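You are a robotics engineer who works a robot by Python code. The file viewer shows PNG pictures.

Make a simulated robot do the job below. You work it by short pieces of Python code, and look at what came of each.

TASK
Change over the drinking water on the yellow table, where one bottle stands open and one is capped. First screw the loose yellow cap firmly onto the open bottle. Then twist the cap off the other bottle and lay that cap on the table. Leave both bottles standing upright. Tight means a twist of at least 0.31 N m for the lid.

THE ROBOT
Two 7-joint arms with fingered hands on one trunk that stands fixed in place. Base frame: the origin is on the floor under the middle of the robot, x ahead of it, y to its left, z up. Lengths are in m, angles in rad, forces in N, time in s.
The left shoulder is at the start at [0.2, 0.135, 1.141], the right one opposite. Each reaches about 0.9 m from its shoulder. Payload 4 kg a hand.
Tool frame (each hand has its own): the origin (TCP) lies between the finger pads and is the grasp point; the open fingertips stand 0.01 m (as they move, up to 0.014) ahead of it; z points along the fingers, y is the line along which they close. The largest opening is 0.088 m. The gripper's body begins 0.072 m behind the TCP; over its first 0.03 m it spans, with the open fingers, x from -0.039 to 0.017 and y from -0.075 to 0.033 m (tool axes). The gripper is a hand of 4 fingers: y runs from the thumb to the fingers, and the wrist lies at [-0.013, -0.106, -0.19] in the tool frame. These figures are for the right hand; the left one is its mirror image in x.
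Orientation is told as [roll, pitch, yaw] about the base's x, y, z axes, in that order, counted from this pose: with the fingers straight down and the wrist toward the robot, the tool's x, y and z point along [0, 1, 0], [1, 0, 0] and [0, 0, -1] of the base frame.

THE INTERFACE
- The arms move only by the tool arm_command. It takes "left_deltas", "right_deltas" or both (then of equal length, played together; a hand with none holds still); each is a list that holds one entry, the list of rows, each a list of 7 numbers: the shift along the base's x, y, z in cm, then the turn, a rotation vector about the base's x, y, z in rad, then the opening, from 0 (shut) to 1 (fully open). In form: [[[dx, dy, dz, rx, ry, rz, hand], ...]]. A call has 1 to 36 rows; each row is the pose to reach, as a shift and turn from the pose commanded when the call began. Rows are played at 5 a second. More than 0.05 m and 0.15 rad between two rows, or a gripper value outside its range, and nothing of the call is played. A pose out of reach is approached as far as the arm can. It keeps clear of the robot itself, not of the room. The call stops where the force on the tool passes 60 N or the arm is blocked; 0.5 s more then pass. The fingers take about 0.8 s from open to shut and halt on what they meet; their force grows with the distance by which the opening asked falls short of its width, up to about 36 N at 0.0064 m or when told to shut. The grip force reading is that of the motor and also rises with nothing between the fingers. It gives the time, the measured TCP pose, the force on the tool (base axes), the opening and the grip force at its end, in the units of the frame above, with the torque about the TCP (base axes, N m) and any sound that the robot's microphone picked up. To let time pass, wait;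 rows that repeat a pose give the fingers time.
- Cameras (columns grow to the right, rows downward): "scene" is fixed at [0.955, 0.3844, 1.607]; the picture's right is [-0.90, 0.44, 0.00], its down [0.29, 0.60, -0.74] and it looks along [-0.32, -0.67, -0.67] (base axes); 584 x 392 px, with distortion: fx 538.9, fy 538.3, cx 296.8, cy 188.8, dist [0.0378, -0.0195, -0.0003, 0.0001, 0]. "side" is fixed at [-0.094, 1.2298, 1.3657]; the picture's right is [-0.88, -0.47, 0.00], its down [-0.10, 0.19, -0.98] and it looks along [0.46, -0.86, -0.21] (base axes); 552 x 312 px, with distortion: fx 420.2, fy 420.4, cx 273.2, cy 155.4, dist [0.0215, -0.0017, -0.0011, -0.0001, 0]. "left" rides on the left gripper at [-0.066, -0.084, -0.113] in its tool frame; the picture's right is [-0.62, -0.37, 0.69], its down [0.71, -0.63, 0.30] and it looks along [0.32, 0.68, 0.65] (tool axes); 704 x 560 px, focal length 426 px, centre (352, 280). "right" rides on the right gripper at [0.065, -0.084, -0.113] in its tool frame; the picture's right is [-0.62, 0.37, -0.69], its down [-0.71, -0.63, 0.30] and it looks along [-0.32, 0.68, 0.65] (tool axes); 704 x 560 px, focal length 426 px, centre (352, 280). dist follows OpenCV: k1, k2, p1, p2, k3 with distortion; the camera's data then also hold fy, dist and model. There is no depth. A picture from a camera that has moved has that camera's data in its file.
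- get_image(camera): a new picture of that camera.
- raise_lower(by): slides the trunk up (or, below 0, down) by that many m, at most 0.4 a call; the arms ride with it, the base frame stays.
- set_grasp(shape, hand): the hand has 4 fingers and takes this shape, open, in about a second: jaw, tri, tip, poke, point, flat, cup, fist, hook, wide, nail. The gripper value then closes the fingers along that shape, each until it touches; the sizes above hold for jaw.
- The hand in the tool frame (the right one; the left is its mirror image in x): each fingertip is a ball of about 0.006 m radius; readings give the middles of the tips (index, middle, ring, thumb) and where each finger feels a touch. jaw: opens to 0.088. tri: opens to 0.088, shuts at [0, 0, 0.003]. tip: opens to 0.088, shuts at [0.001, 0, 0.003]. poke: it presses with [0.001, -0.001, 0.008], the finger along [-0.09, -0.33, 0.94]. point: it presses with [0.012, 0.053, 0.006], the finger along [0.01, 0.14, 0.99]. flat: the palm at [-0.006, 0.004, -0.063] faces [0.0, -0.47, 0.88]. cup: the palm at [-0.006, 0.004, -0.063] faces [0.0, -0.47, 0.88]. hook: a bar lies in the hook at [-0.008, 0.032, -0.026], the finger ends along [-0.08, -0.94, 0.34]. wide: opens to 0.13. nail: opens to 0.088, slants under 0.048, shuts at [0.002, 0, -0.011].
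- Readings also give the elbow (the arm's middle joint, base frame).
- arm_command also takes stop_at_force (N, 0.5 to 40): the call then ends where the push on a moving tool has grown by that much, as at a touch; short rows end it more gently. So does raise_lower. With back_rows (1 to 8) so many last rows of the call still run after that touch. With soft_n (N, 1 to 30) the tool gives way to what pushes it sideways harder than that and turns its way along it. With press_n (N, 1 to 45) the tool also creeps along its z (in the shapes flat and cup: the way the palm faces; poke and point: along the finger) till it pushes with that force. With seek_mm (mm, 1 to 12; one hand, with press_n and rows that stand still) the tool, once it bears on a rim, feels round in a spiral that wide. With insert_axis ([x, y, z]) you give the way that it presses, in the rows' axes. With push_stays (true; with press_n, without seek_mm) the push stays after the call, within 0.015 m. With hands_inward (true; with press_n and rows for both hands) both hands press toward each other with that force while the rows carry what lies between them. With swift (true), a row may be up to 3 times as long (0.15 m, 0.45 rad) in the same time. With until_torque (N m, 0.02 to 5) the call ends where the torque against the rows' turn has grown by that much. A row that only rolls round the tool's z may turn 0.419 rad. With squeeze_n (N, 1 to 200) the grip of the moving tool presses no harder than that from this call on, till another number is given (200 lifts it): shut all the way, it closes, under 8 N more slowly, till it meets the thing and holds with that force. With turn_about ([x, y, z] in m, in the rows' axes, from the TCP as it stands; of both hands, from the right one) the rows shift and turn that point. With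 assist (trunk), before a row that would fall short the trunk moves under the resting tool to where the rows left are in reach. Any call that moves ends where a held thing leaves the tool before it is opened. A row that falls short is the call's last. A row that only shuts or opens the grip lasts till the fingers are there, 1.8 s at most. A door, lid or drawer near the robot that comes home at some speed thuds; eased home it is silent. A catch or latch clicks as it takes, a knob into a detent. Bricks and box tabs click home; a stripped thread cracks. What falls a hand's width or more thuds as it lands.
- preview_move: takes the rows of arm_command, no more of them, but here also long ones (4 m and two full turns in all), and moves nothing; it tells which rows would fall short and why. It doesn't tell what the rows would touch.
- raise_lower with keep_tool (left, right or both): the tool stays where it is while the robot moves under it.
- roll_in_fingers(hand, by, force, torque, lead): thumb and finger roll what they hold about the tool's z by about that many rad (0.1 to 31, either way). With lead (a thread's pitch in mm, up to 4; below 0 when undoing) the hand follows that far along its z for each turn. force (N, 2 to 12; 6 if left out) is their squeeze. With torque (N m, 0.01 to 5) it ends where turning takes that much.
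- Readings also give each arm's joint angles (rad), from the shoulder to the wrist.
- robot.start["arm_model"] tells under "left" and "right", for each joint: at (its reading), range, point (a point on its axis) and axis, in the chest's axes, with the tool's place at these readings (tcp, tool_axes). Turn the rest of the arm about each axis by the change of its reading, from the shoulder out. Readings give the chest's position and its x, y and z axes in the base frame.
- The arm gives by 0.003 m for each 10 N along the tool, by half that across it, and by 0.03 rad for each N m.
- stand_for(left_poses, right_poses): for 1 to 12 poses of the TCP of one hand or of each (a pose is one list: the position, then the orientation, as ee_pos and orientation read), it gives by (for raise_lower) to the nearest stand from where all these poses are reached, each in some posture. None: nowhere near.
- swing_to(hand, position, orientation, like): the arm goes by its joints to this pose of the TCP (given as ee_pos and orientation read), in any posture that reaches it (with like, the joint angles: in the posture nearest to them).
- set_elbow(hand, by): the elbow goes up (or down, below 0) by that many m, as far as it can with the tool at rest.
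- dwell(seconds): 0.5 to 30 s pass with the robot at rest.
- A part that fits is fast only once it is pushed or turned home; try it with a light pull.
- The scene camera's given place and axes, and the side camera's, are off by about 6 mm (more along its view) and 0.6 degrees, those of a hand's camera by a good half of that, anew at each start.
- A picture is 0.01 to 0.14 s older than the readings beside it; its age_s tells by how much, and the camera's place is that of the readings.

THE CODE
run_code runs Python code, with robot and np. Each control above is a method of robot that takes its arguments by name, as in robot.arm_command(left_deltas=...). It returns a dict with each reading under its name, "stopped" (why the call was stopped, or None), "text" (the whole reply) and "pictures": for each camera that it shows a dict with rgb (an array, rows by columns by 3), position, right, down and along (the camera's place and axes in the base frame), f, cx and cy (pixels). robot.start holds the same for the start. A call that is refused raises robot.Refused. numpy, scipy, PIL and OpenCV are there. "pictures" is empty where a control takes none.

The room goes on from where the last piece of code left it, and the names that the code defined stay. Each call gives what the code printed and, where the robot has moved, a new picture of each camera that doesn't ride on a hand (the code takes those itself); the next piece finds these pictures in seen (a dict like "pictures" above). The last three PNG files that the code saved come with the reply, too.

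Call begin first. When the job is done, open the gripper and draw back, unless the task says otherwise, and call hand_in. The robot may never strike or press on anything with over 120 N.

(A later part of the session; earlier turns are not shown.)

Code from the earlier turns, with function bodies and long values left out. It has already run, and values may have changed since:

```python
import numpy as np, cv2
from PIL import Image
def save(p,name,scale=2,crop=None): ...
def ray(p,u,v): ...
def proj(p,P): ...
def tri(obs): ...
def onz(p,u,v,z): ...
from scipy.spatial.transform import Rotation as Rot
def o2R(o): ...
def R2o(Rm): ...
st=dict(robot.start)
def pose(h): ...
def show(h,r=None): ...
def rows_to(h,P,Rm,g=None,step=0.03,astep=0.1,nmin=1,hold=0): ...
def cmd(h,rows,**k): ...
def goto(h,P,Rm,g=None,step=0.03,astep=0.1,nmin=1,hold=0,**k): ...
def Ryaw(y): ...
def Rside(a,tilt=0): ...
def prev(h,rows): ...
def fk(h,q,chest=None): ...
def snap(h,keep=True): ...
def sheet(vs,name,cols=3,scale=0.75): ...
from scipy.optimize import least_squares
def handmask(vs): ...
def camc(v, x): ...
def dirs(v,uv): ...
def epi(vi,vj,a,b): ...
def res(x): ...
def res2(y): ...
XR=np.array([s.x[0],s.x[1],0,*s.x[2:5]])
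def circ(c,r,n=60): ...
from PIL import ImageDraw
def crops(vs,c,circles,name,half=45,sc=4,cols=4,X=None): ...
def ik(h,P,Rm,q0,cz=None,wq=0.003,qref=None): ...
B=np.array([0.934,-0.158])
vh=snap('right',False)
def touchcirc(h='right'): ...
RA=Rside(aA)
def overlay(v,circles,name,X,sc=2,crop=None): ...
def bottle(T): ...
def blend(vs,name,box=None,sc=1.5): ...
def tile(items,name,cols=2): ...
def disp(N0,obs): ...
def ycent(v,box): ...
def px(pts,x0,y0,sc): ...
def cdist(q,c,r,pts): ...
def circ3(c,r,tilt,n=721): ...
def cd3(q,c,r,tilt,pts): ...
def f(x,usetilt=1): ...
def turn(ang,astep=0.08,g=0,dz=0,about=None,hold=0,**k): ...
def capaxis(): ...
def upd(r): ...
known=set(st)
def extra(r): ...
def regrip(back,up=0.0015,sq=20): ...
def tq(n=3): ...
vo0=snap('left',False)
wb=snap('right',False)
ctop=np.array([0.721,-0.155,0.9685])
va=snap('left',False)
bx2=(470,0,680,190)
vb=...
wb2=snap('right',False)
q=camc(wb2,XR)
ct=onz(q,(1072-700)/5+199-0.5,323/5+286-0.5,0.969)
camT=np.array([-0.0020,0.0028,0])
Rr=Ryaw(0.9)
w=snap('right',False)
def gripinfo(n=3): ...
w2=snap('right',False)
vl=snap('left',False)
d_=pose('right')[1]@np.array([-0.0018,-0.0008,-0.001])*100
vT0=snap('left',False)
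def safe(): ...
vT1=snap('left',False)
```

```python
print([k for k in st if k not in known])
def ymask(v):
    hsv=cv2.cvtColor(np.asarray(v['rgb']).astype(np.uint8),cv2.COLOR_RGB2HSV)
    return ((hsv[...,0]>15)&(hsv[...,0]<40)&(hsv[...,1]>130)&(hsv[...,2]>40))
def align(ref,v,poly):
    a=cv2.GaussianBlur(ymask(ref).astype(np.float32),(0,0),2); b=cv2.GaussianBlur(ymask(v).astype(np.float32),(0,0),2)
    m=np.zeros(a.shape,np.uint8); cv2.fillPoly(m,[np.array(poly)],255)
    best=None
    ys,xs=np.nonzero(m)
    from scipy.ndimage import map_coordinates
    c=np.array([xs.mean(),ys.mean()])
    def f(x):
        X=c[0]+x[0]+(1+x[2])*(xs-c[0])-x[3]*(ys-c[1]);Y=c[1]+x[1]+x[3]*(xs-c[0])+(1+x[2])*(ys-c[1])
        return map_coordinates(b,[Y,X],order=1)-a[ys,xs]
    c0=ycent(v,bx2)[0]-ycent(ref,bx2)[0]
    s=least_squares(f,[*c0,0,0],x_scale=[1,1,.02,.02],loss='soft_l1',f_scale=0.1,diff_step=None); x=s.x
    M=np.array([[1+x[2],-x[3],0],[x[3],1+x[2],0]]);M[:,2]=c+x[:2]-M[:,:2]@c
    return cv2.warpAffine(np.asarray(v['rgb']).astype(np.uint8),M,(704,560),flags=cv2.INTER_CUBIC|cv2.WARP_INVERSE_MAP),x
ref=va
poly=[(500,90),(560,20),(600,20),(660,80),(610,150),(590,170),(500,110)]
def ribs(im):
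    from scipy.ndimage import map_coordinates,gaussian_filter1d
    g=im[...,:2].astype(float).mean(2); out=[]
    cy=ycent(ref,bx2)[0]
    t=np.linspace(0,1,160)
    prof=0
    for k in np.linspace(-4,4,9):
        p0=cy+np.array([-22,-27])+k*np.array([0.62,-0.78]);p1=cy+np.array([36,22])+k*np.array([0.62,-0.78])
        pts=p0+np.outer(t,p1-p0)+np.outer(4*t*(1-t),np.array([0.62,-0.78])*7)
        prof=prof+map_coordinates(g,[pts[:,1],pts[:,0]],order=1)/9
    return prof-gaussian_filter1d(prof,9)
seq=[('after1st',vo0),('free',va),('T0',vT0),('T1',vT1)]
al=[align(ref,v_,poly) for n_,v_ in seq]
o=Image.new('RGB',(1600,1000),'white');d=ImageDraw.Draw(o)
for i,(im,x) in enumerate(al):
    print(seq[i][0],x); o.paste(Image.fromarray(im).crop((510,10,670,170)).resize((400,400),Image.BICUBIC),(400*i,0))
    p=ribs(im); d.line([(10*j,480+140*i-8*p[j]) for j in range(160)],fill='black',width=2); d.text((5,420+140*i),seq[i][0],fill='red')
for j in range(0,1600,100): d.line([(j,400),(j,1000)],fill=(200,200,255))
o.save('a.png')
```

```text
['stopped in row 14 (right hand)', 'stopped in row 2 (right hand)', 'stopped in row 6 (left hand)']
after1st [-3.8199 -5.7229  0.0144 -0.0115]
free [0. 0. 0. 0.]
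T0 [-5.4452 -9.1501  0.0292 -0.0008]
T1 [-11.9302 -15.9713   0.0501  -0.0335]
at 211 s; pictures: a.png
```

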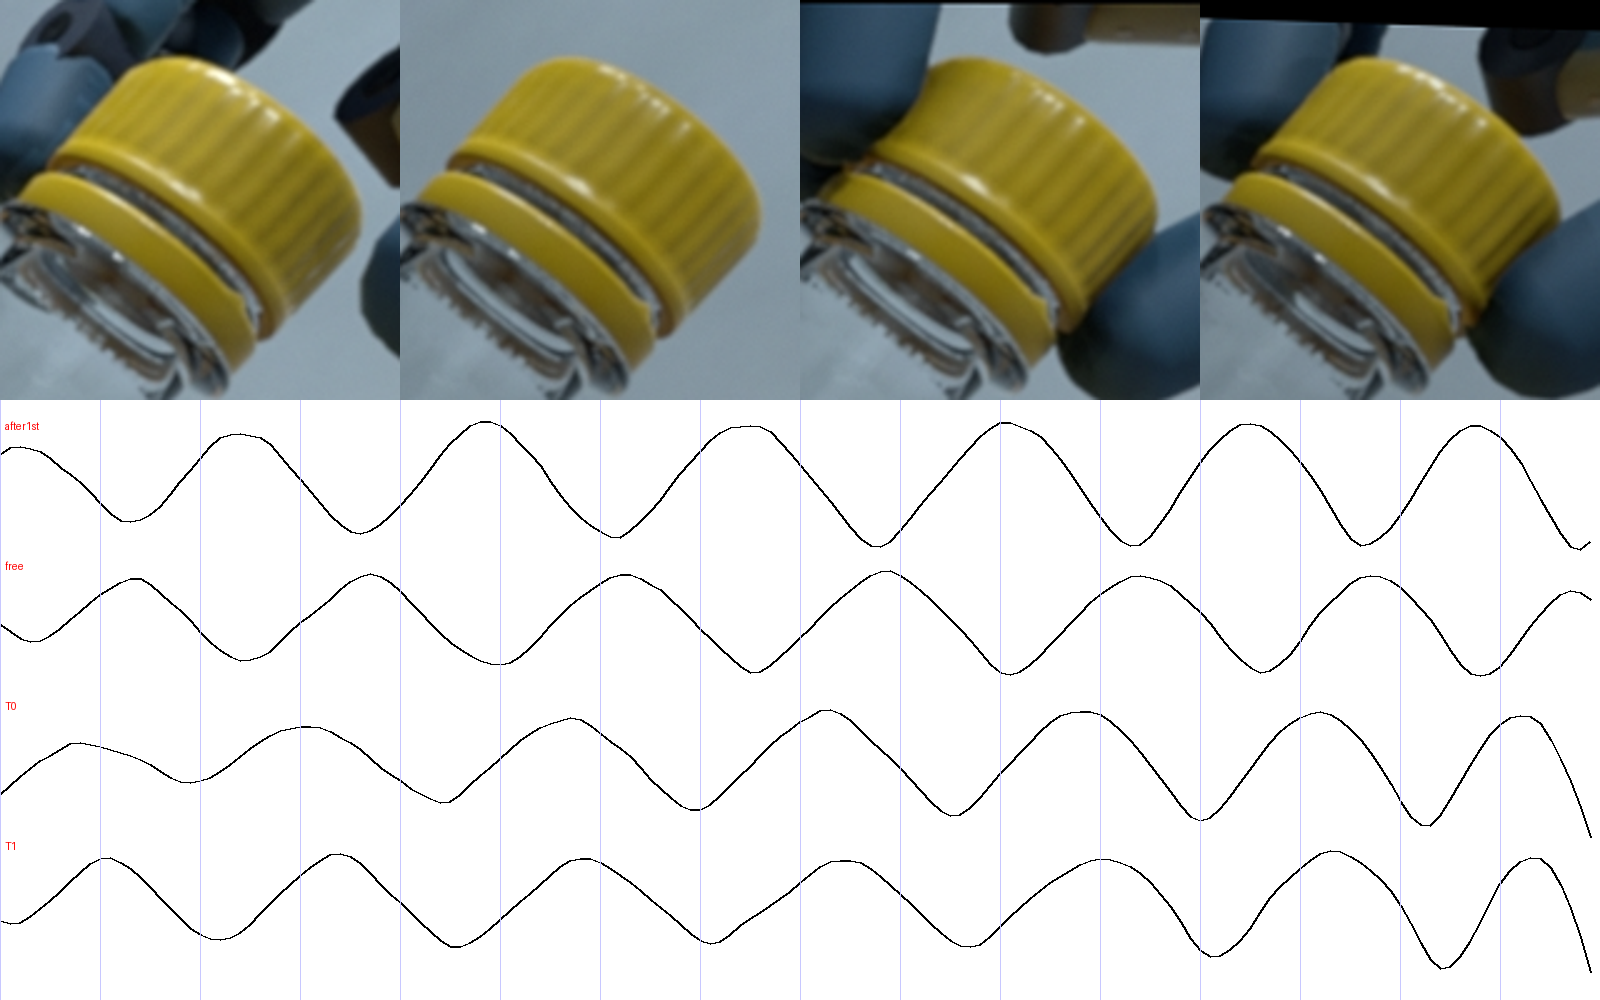

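```python
cmd('right',[[0,0,0,0,0,0,g] for g in (0.2,0.3,0.4,0.55,0.55)]); show('right'); print(st.get('right_touch'))
cmd('right',[[0,0,z,0,0,0,0.55] for z in (0.5,1.5,3,5,7,9)]); show('right'); show('left')
def left_release():
    for sq in (18,10,5):
        cmd('left',[[0,0,0,0,0,0,0]]*3,squeeze_n=sq)
    cmd('left',[[0,0,0,0,0,0,g] for g in (0.64,0.67,0.69,0.71,0.73,0.76,0.8,0.85,0.92,1,1)]); show('left'); print(st.get('left_touch'))
left_release()
vl=snap('left',False); blend([va,vl],'b.png',sc=1.5)
```

```text
right t 212.9 pos [0.7193, -0.1534, 0.9629] ori [0.001, 0.001, 0.493] F [0.4, 0.1, -0.4] T [0.01, 0.01, 0.0] open 0.0477 gf 0.1 stop None
None
right t 214.6 pos [0.72, -0.1534, 1.0529] ori [0.001, 0.001, 0.493] F [0.3, -0.4, -0.3] T [0.02, 0.02, -0.01] open 0.048 gf 0.1 stop None
left t 214.6 pos [0.7215, -0.1599, 0.8545] ori [-1.57, -0.007, 0.222] F [0.0, -1.4, 1.3] T [0.0, -0.06, 0.0] open 0.0466 gf 28.0 stop None
left t 225.2 pos [0.7214, -0.1595, 0.8543] ori [-1.569, -0.008, 0.224] F [-0.3, 0.1, 0.5] T [-0.01, -0.01, 0.04] open 0.0803 gf 0.0 stop None
None
at 226 s; pictures: scene, side, b.png
```

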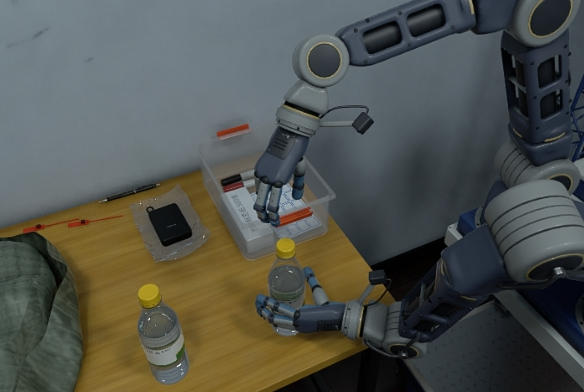

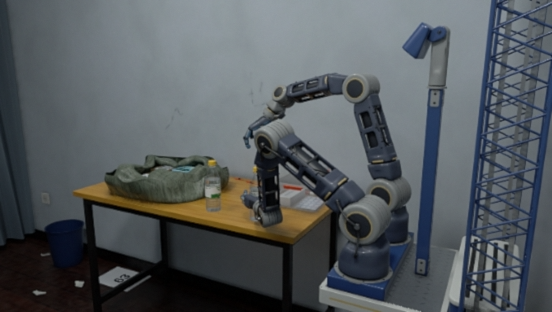

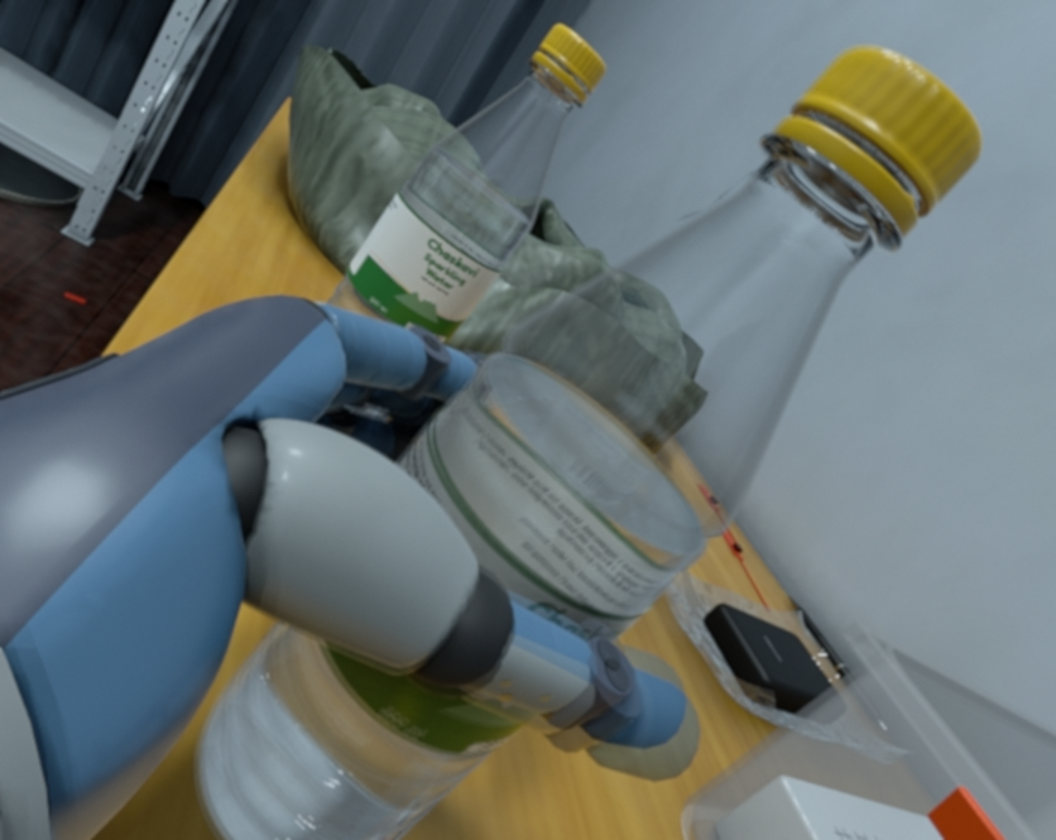

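```python
cmd('left',[[0,0,0,0,0,0,1]]*3,squeeze_n=200); show('left'); print(st['left_fingertips'])
p,Rm=pose('left')
goto('left',p-0.06*Rm[:,2],Rm,step=0.01,stop_at_force=4)
goto('left',p-0.13*Rm[:,2],Rm,step=0.02)
for a in (-1.0,-1.15,-1.3):
  for yr in ((-0.3,0.3),(-0.5,0.3),(-0.6,0.5),(-0.7,0.6),(-0.9,0.7)):
    try:
        t=robot.stand_for(left_poses=[[*B,0.855,*R2o(Rside(a))]],right_poses=[[*B,0.961,0,0,y] for y in (yr[0],0,yr[1])]+[[*B,1.0,0,0,0]])['text']
    except Exception as ex: t=str(ex)
    print(a,yr,t)
```

```text
left t 228.7 pos [0.7214, -0.1595, 0.8544] ori [-1.569, -0.008, 0.224] F [1.0, -0.1, 0.4] T [0.03, 0.03, 0.0] open 0.0803 gf 0.1 stop None
[[-0.0052, 0.0491, 0.0022], [0.0092, 0.0498, 0.003], [0.0238, 0.0509, -0.0002], [-0.0001, -0.0497, 0.0016]]
left t 231.9 pos [0.7075, -0.1025, 0.8542] ori [-1.569, -0.008, 0.224] F [-0.1, -0.1, 0.7] T [0.0, 0.02, 0.01] open 0.0803 gf 0.0 stop None
left t 233.5 pos [0.6919, -0.0324, 0.8536] ori [-1.569, -0.007, 0.224] F [-0.7, -0.1, 0.1] T [-0.03, 0.01, -0.01] open 0.0803 gf 0.0 stop None
-1.0 (-0.3, 0.3) by: 0.1
-1.0 (-0.5, 0.3) by: 0.1
-1.0 (-0.6, 0.5) by: None
-1.0 (-0.7, 0.6) by: None
-1.0 (-0.9, 0.7) by: None
-1.15 (-0.3, 0.3) by: 0.1
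-1.15 (-0.5, 0.3) by: 0.1
-1.15 (-0.6, 0.5) by: None
-1.15 (-0.7, 0.6) by: None
-1.15 (-0.9, 0.7) by: None
-1.3 (-0.3, 0.3) by: 0.1
-1.3 (-0.5, 0.3) by: 0.1
-1.3 (-0.6, 0.5) by: None
-1.3 (-0.7, 0.6) by: None
-1.3 (-0.9, 0.7) by: None
at 239 s; pictures: scene, side
```

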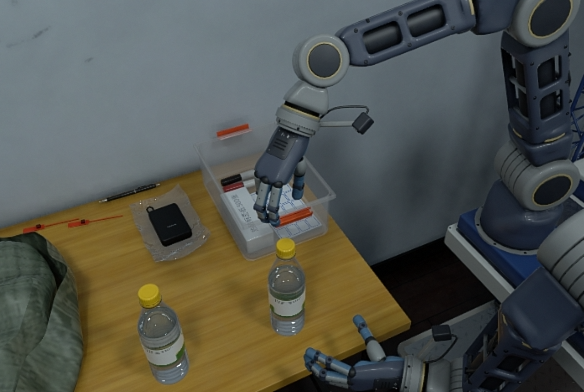

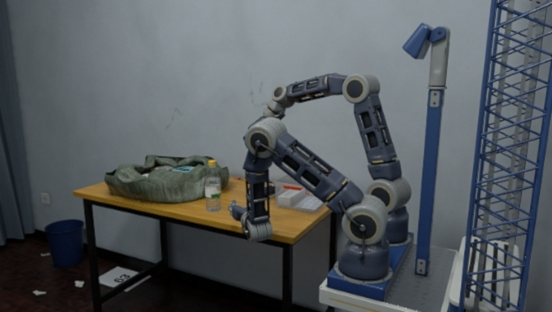

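```python
upd(robot.raise_lower(by=0.1)); show('right'); show('left')
goto('right',[0.86,-0.17,1.04],Ryaw(0.4),g=0.55,hold=2); b1=snap('right',False)
goto('right',[0.90,-0.165,1.015],Ryaw(0.3),g=0.55,step=0.015,hold=2); b2=snap('right',False); print(st['right_joint angles'])
goto('right',[0.90,-0.14,1.015],Ryaw(-0.6),g=0.55,step=0.015,hold=2); b3=snap('right',False); print(st['right_joint angles'])
ctop=np.array([*B,0.969])
crops([b1,b2,b3],ctop,[(ctop,0.0145)],'b.png',half=65,sc=4,cols=3)
```

```text
right t 243.2 pos [0.7197, -0.1542, 1.1502] ori [0.001, 0.001, 0.493] F [-0.3, -0.1, -0.2] T [0.0, 0.03, -0.01] open 0.048 gf 0.0 stop None
left t 243.2 pos [0.6924, -0.0328, 0.9542] ori [-1.569, -0.008, 0.224] F [-0.8, 0.8, 0.3] T [-0.01, -0.01, -0.01] open 0.0803 gf 0.1 stop None
right t 245.3 pos [0.8583, -0.1689, 1.0407] ori [-0.001, -0.003, 0.402] F [-0.8, -0.3, -0.1] T [0.0, 0.02, 0.01] open 0.048 gf 0.1 stop None
right t 247.5 pos [0.9002, -0.1662, 1.0159] ori [0.002, 0.003, 0.301] F [-0.9, -0.1, 0.5] T [-0.01, 0.01, -0.01] open 0.048 gf 0.1 stop None
[0.096, 0.826, -0.054, 1.025, 0.438, 0.738, -0.665]
right t 250.9 pos [0.9005, -0.1385, 1.0158] ori [-0.003, 0.004, -0.598] F [-0.2, -0.6, -0.2] T [0.02, 0.0, 0.02] open 0.048 gf 0.1 stop None
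[-0.401, 0.922, -0.733, 1.026, 0.257, 0.794, 0.532]
at 252 s; pictures: scene, side, b.png
```

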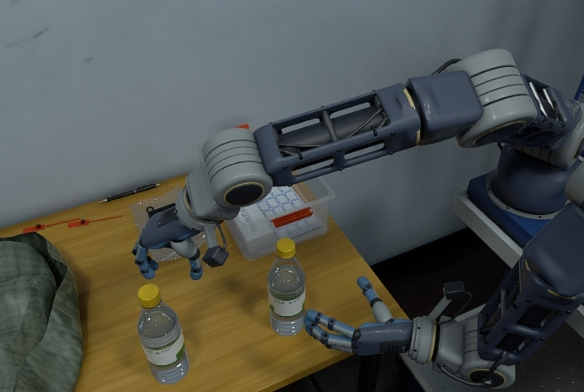

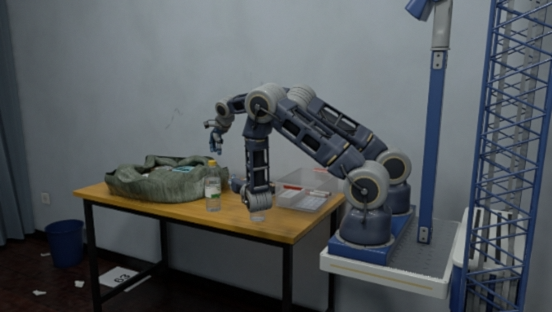

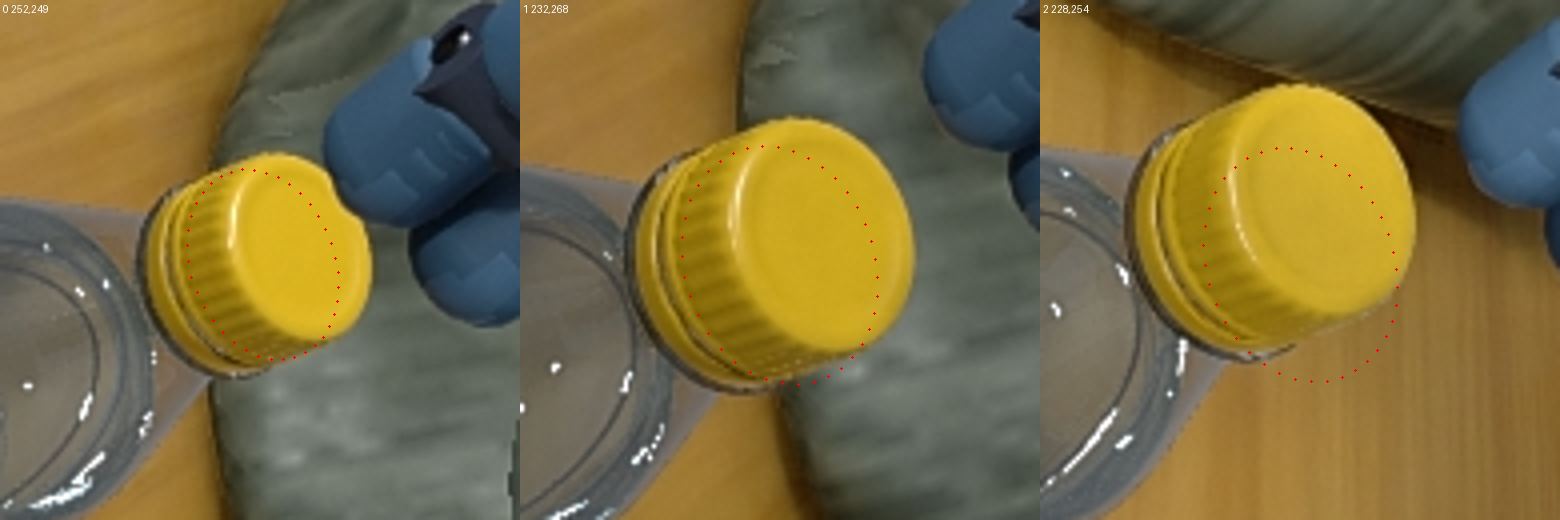

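```python
obs=[(camc(b1,XR),297/4+252-.5,245/4+249-.5),(camc(b2,XR),(819-520)/4+232-.5,234/4+268-.5),(camc(b3,XR),(1320-1040)/4+228-.5,200/4+254-.5)]
ctB,e=tri(obs);print(ctB,e,[onz(*o_,0.969) for o_ in obs])
crops([b1,b2,b3],ctB,[(ctB,0.0145)],'b.png',half=65,sc=4,cols=3)
B=ctB[:2].copy()
def prevposes(h,poses,g):
    p0,R0_=pose(h)
    return prev(h,[[*map(float,(np.array(P)-p0)*100),*map(float,Rot.from_matrix(Rm@R0_.T).as_rotvec()),g] for P,Rm in poses])
print(prevposes('right',[(np.array([*B,z])-Ryaw(y)@camT,Ryaw(y)) for z,y in [(1.0,-0.3),(0.961,-0.3),(0.961,-0.5),(0.961,-0.6),(0.961,-0.7),(0.961,-0.3),(0.961,0),(0.961,0.2),(0.961,0.3),(0.961,0.4),(0.961,0.5),(0.961,0.2),(1.0,0.2)]],0.55))
aB=-1.15;RB=Rside(aB);zB=RB[:,2]
print(prevposes('left',[(np.array([*B,0.9])-0.14*zB,RB),(np.array([*B,0.855])-0.11*zB,RB),(np.array([*B,0.855])+0.005*zB,RB)],1))
q,e,pts=ik('left',np.array([*B,0.855]),RB,np.array(st['left_joint angles']),qref=[0,.8,0,1.9,0,0,0]);print(q,e,pts[3],pts[5])
```

```text
[ 0.9408 -0.158   0.9702] [0.0005, 0.0008, 0.0013] [array([ 0.9415, -0.1579,  0.969 ]), array([ 0.9409, -0.1577,  0.969 ]), array([ 0.9426, -0.1602,  0.969 ])]
every row is in reach
right fingertips at the last pose, as now bent (base frame): [[0.967, -0.145, 0.996], [0.969, -0.159, 0.996], [0.936, -0.179, 1.046], [0.908, -0.164, 0.997]]
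every row is in reach
left fingertips at the last pose, as now bent (base frame): [[0.988, -0.144, 0.86], [0.99, -0.144, 0.846], [0.989, -0.141, 0.831], [0.898, -0.183, 0.855]]
[-0.2184  1.4     0.122   1.069  -0.34   -0.8926  1.6647] 4.4442529956100744e-06 [0.551  0.0525 1.0673] [ 0.7666 -0.0281  0.8426]
at 255 s; pictures: scene, side, b.png
```

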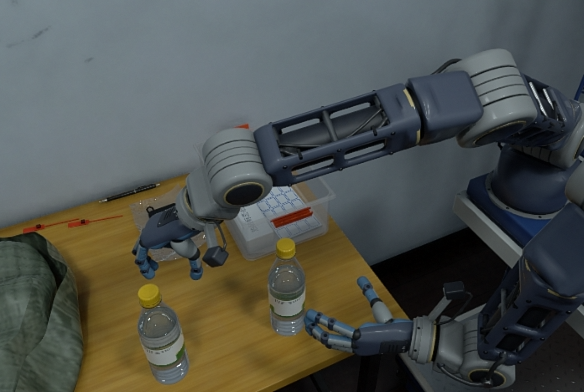

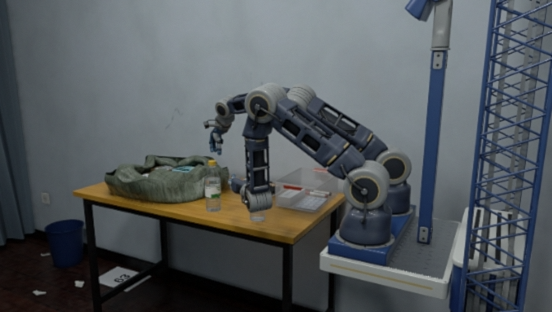

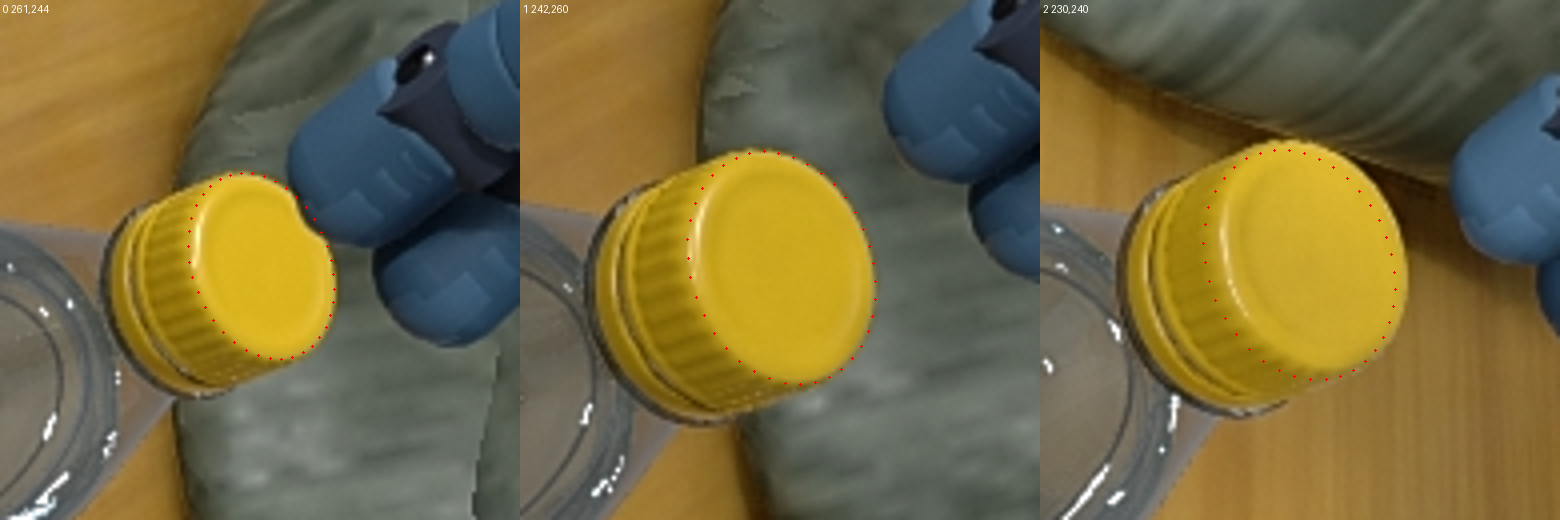

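```python
aB=-1.25;RB=Rside(aB);zB=RB[:,2]
GB=np.array([*B,0.855])-RB@np.array([0,0.002,-0.003])
goto('right',[0.90,-0.165,1.02],Ryaw(0.0),g=0.55,step=0.015)
goto('left',GB-0.13*zB+[0,0,0.03],RB,g=1,step=0.02)
goto('left',GB-0.10*zB,RB,g=1,step=0.015,hold=1); print(st['left_joint angles'],st['left_elbow'])
vp=snap('left',False); XL=np.r_[RA.T@np.array([-0.0028,0.001,0.002]),0,0,0]
overlay(vp,bottle(B),'a.png',XL,1.5)
```

```text
right t 258.1 pos [0.9012, -0.1661, 1.0199] ori [0.004, -0.004, -0.006] F [-0.1, -0.1, 0.5] T [0.01, 0.03, 0.0] open 0.048 gf 0.0 stop None
left t 261.0 pos [0.8989, -0.0368, 0.885] ori [-1.571, 0.0, 0.316] F [0.4, -1.1, -1.1] T [-0.01, 0.02, -0.01] open 0.0803 gf 0.1 stop None
left t 262.6 pos [0.9078, -0.066, 0.856] ori [-1.57, 0.002, 0.322] F [0.3, 0.3, -0.2] T [-0.01, -0.01, -0.03] open 0.0803 gf 0.2 stop None
[0.038, 1.318, 0.23, 1.318, -0.677, -1.028, 1.698] [0.5595, 0.1393, 1.0986]
at 263 s; pictures: scene, side, a.png
```

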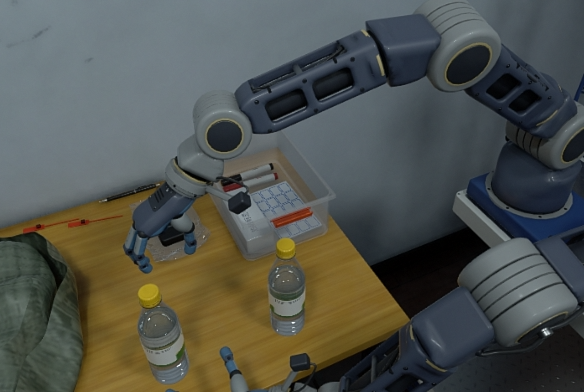

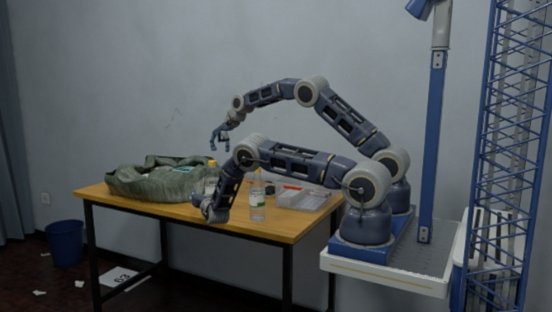

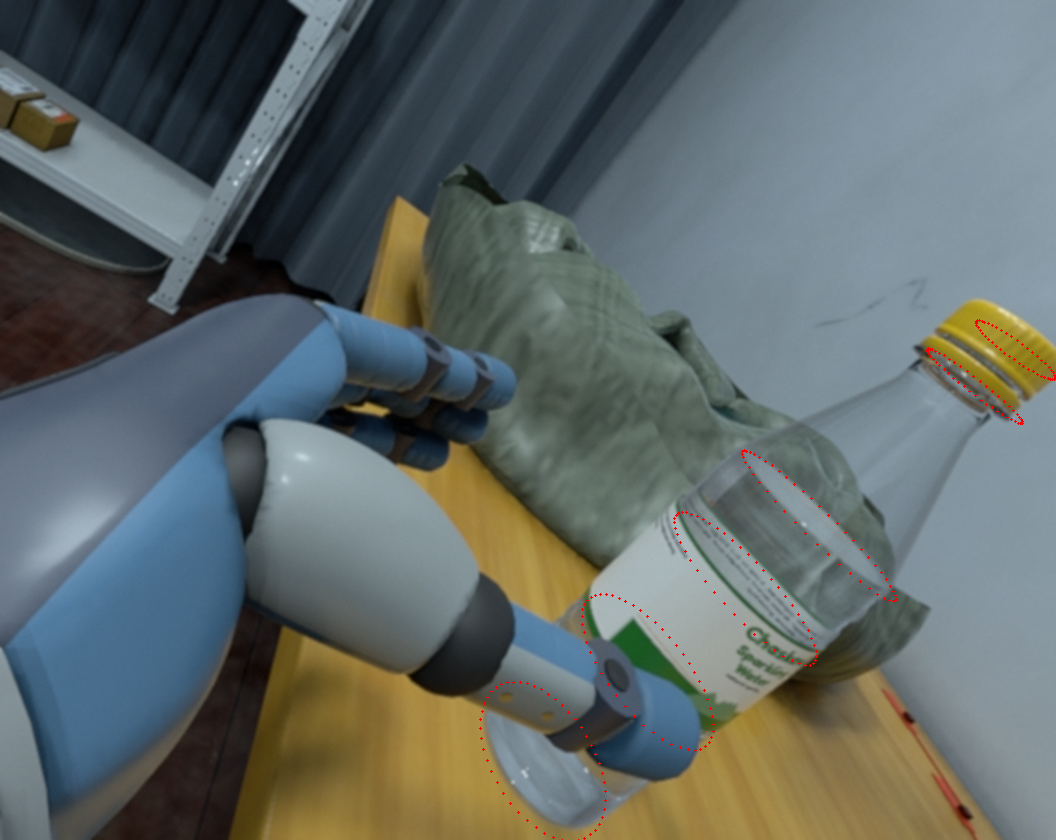

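```python
goto('left',GB-0.05*zB,RB,g=1,step=0.012,hold=1)
goto('left',GB,RB,g=1,step=0.005,hold=2,stop_at_force=4); print(st.get('left_touch'),st['left_joint angles'],st['chest position'])
vB0=snap('left',False); print(ycent(vB0,bx2),ycent(va,bx2))
blend([va,vB0],'a.png',sc=1.5)
```

```text
left t 266.8 pos [0.9249, -0.1145, 0.8538] ori [-1.572, 0.002, 0.322] F [0.2, -0.8, 0.1] T [-0.01, -0.01, 0.02] open 0.0803 gf 0.0 stop None
left t 269.7 pos [0.9406, -0.1615, 0.8558] ori [-1.572, 0.002, 0.322] F [0.9, 0.5, 0.4] T [0.02, 0.0, 0.0] open 0.0803 gf 0.0 stop None
None [-0.127, 1.429, 0.265, 1.021, -0.578, -0.845, 1.691] [0.2018, -0.0017, 1.0437]
(array([592.3846,  94.0269]), np.int64(6097)) (array([591.6325,  84.562 ]), np.int64(6463))
at 271 s; pictures: scene, side, a.png
```

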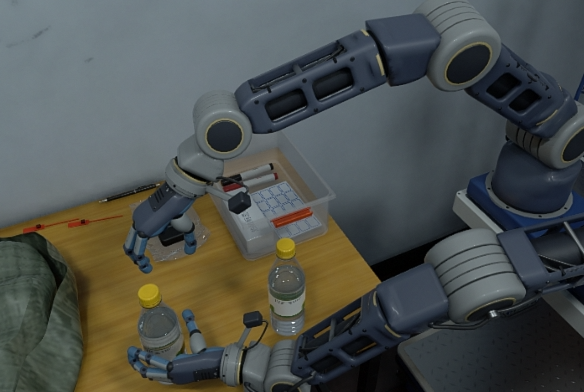

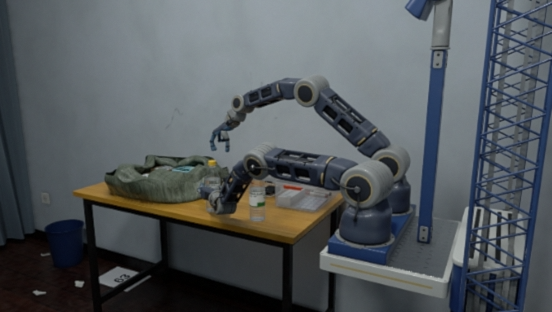

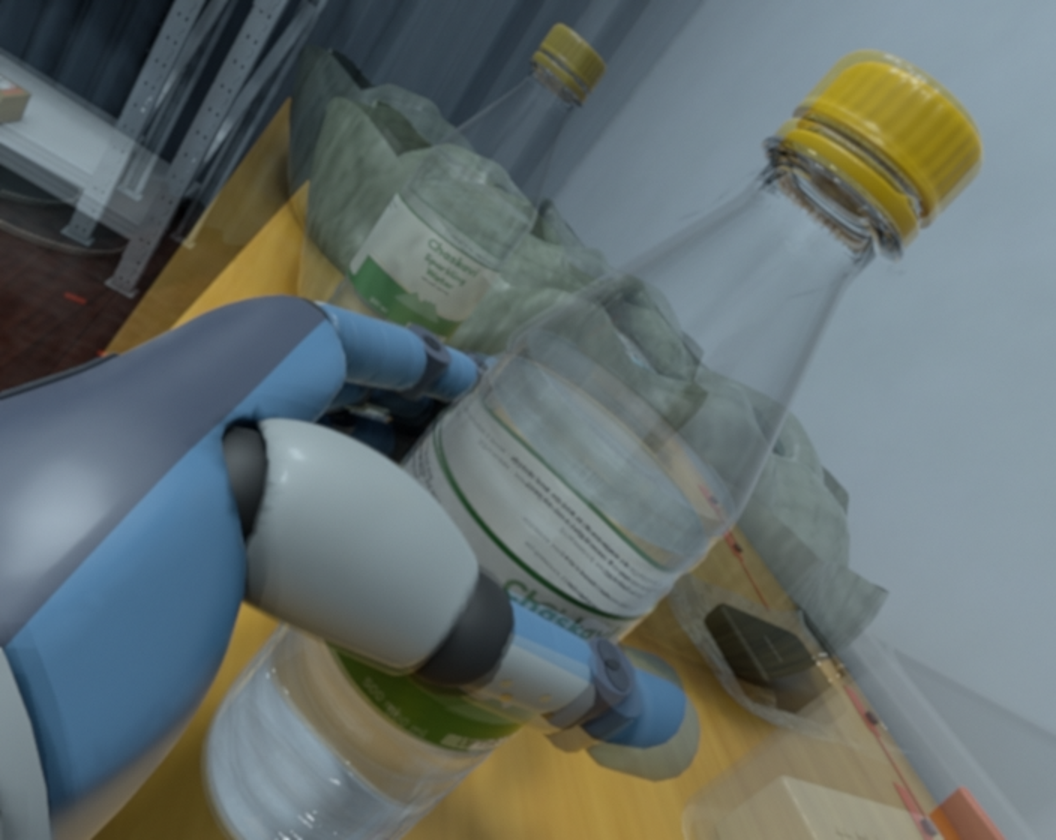

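```python
wB0=snap('right',False)
cmd('left',[[0,0,0,0,0,0,g] for g in (0.92,0.86,0.8,0.76,0.72,0.69,0.66,0.6,0.5,0.5)],squeeze_n=6); show('left'); print(st['left_fingertips'],st.get('left_touch'))
vb=snap('left',False); c1=ycent(vb,bx2)[0]; print(c1-ycent(vB0,bx2)[0])
if np.linalg.norm(c1-ycent(vB0,bx2)[0])<8:
    for sq in (12,20,28):
        cmd('left',[[0,0,0,0,0,0,0.0]]*3,squeeze_n=sq); show('left'); vb=snap('left',False); print(ycent(vb,bx2)[0]-ycent(vB0,bx2)[0])
wB1=snap('right',False); crops([wB0,wB1],ctB,[(ctB,0.0145)],'b.png',half=65,sc=5,cols=2)
```

```text
left t 276.2 pos [0.9406, -0.1615, 0.8556] ori [-1.572, 0.002, 0.322] F [0.6, 0.6, 0.1] T [0.01, -0.03, -0.03] open 0.0563 gf 5.9 stop None
[[-0.0045, 0.0353, 0.0031], [0.0083, 0.0344, 0.0029], [0.0234, 0.0352, -0.0006], [0.0005, -0.0354, 0.0027]] [[-0.0047, 0.0313, 0.0026], [0.0096, 0.0309, 0.0029], [0.0225, 0.0313, 0.0002], [0.001, -0.0303, 0.0037]]
[-0.3616 -0.0111]
left t 277.0 pos [0.9405, -0.1615, 0.8555] ori [-1.57, 0.0, 0.322] F [-0.4, -1.4, 0.0] T [0.04, -0.03, -0.01] open 0.0539 gf 11.5 stop None
[-1.7932 -1.4448]
left t 277.8 pos [0.9406, -0.1614, 0.8556] ori [-1.572, 0.0, 0.322] F [-0.7, 0.1, -0.5] T [0.01, -0.04, 0.0] open 0.0507 gf 20.1 stop None
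[-1.5382 -1.2637]
left t 278.5 pos [0.9407, -0.1614, 0.8558] ori [-1.571, -0.002, 0.322] F [0.1, 0.1, 0.2] T [0.05, -0.1, 0.0] open 0.0459 gf 28.0 stop None
[-4.4948 -2.0563]
at 279 s; pictures: scene, side, b.png
```

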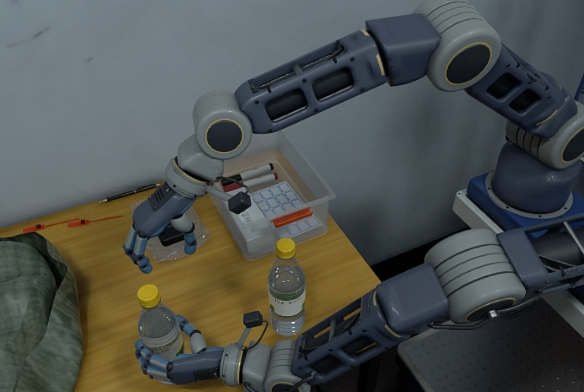

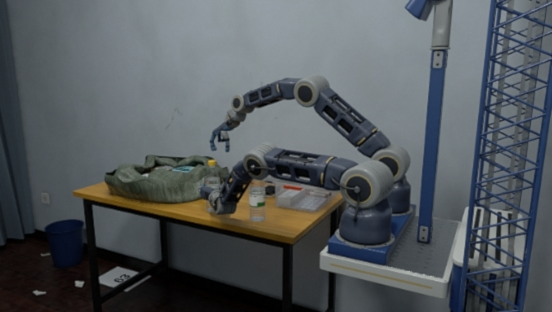

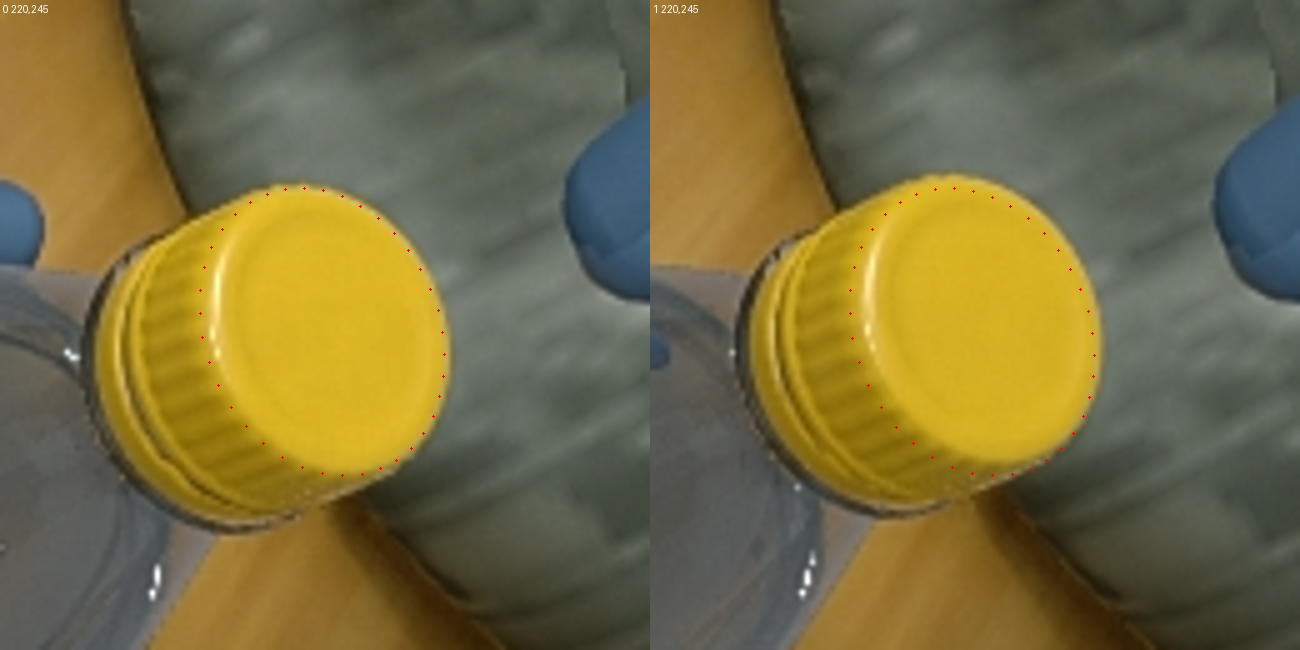

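```python
ct=onz(camc(wB1,XR),(981-650)/5+220-.5,318/5+245-.5,0.970); print(ct)
camT=np.array([-0.001,0.003,0]); Rr=Ryaw(-0.55)
goto('right',np.array([*ct[:2],1.0])-Rr@camT,Rr,g=0.55,step=0.01,hold=1); show('left')
goto('right',np.array([*ct[:2],0.9605])-Rr@camT,Rr,g=0.55,step=0.005,hold=2,stop_at_force=3); show('left'); print(st['right_joint angles'],st['chest position'])
w=snap('right',False)
tile([(vh,(250,280,400,430),4),(w,(250,280,400,430),4)],'b.png')
if not st['stopped']:
    cmd('right',[[0,0,0,0,0,0,g] for g in (0.45,0.39,0.34,0.3,0,0,0)],squeeze_n=7); gripinfo()
    w2=snap('right',False); vl=snap('left',False)
    tile([(vh,(250,280,400,430),4),(w,(250,280,400,430),4),(w2,(250,280,400,430),4),(vl,(480,0,704,200),3)],'b.png')
```

```text
[ 0.9422 -0.1576  0.97  ]
right t 280.2 pos [0.9399, -0.1548, 1.0004] ori [-0.001, 0.002, -0.553] F [0.4, 0.2, 0.4] T [0.0, -0.01, -0.04] open 0.048 gf 0.0 stop None
left t 280.2 pos [0.9405, -0.1614, 0.8557] ori [-1.569, -0.004, 0.322] F [-0.3, 0.0, 1.4] T [0.03, -0.1, 0.02] open 0.0458 gf 28.1 stop None
right t 282.5 pos [0.9414, -0.1556, 0.9589] ori [-0.001, 0.002, -0.55] F [-0.2, -0.1, -0.3] T [0.04, -0.02, 0.03] open 0.048 gf 0.1 stop None
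left t 282.5 pos [0.9405, -0.1615, 0.8556] ori [-1.569, -0.004, 0.321] F [-0.2, -1.1, 1.5] T [0.03, -0.07, -0.02] open 0.0459 gf 28.0 stop None
[-0.281, 1.082, -0.668, 0.84, 0.298, 0.771, 0.489] [0.2018, -0.0004, 1.0413]
tips [[0.0069, 0.0176, 0.0028], [-0.0073, 0.0215, 0.0032], [0.0001, -0.0175, 0.0018]] ctr [-0.0051  0.0017] touch [[0.0047, 0.0146, 0.0028], [-0.0063, 0.0172, 0.0033], [-0.0008, -0.014, 0.0017]] ctr [-0.0043  0.0015] F [ 0.9267 -0.15    0.1   ] Tz [-0.01   -0.0033] z 0.9594 open 0.0274
at 286 s; pictures: scene, side, b.png
```

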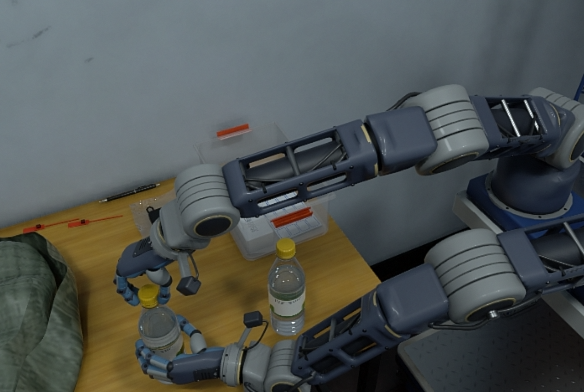

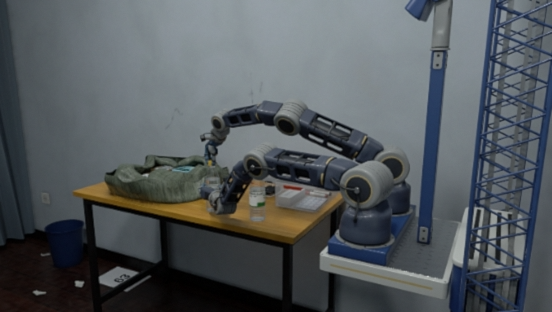

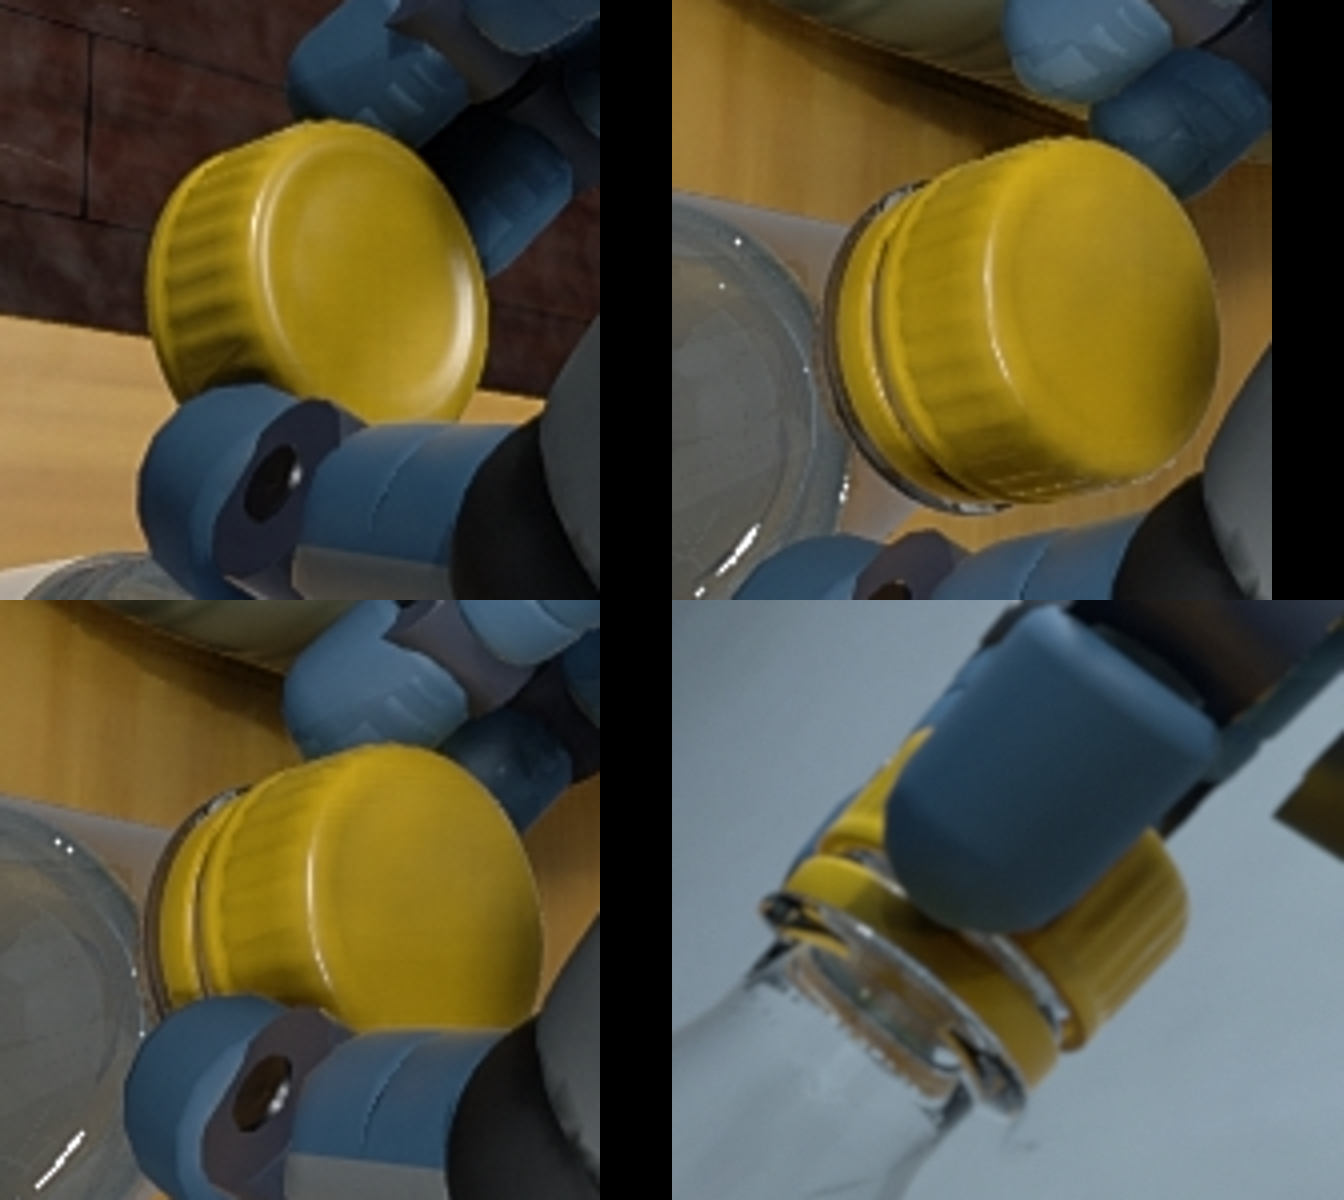

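```python
cmd('right',[[0,0,0,0,0,0,g] for g in (0.35,0.48,0.48)])
d_=pose('right')[1]@np.array([-0.0045,0.0,-0.001])*100
cmd('right',[[*(d_*k),0,0,0,0.48] for k in (0.5,1,1)])
cmd('right',[[0,0,0,0,0,0,g] for g in (0.39,0.34,0.3,0,0,0)],squeeze_n=8); gripinfo(3)
w2=snap('right',False); vl=snap('left',False)
tile([(vh,(250,280,400,430),4),(w2,(250,280,400,430),4),(vl,(480,0,704,200),3)],'b.png')
```

```text
tips [[0.0073, 0.0206, 0.0031], [-0.0074, 0.0206, 0.0035], [0.0, -0.0182, 0.0018]] ctr [-0.0001  0.0019] touch [[0.006, 0.0173, 0.0031], [-0.0059, 0.017, 0.0033], [0.0011, -0.0131, 0.0018]] ctr [0.0004 0.0026] F [ 1.0867 -0.1567 -0.1867] Tz [0.0267 0.02  ] z 0.9584 open 0.0286
at 292 s; pictures: scene, side, b.png
```

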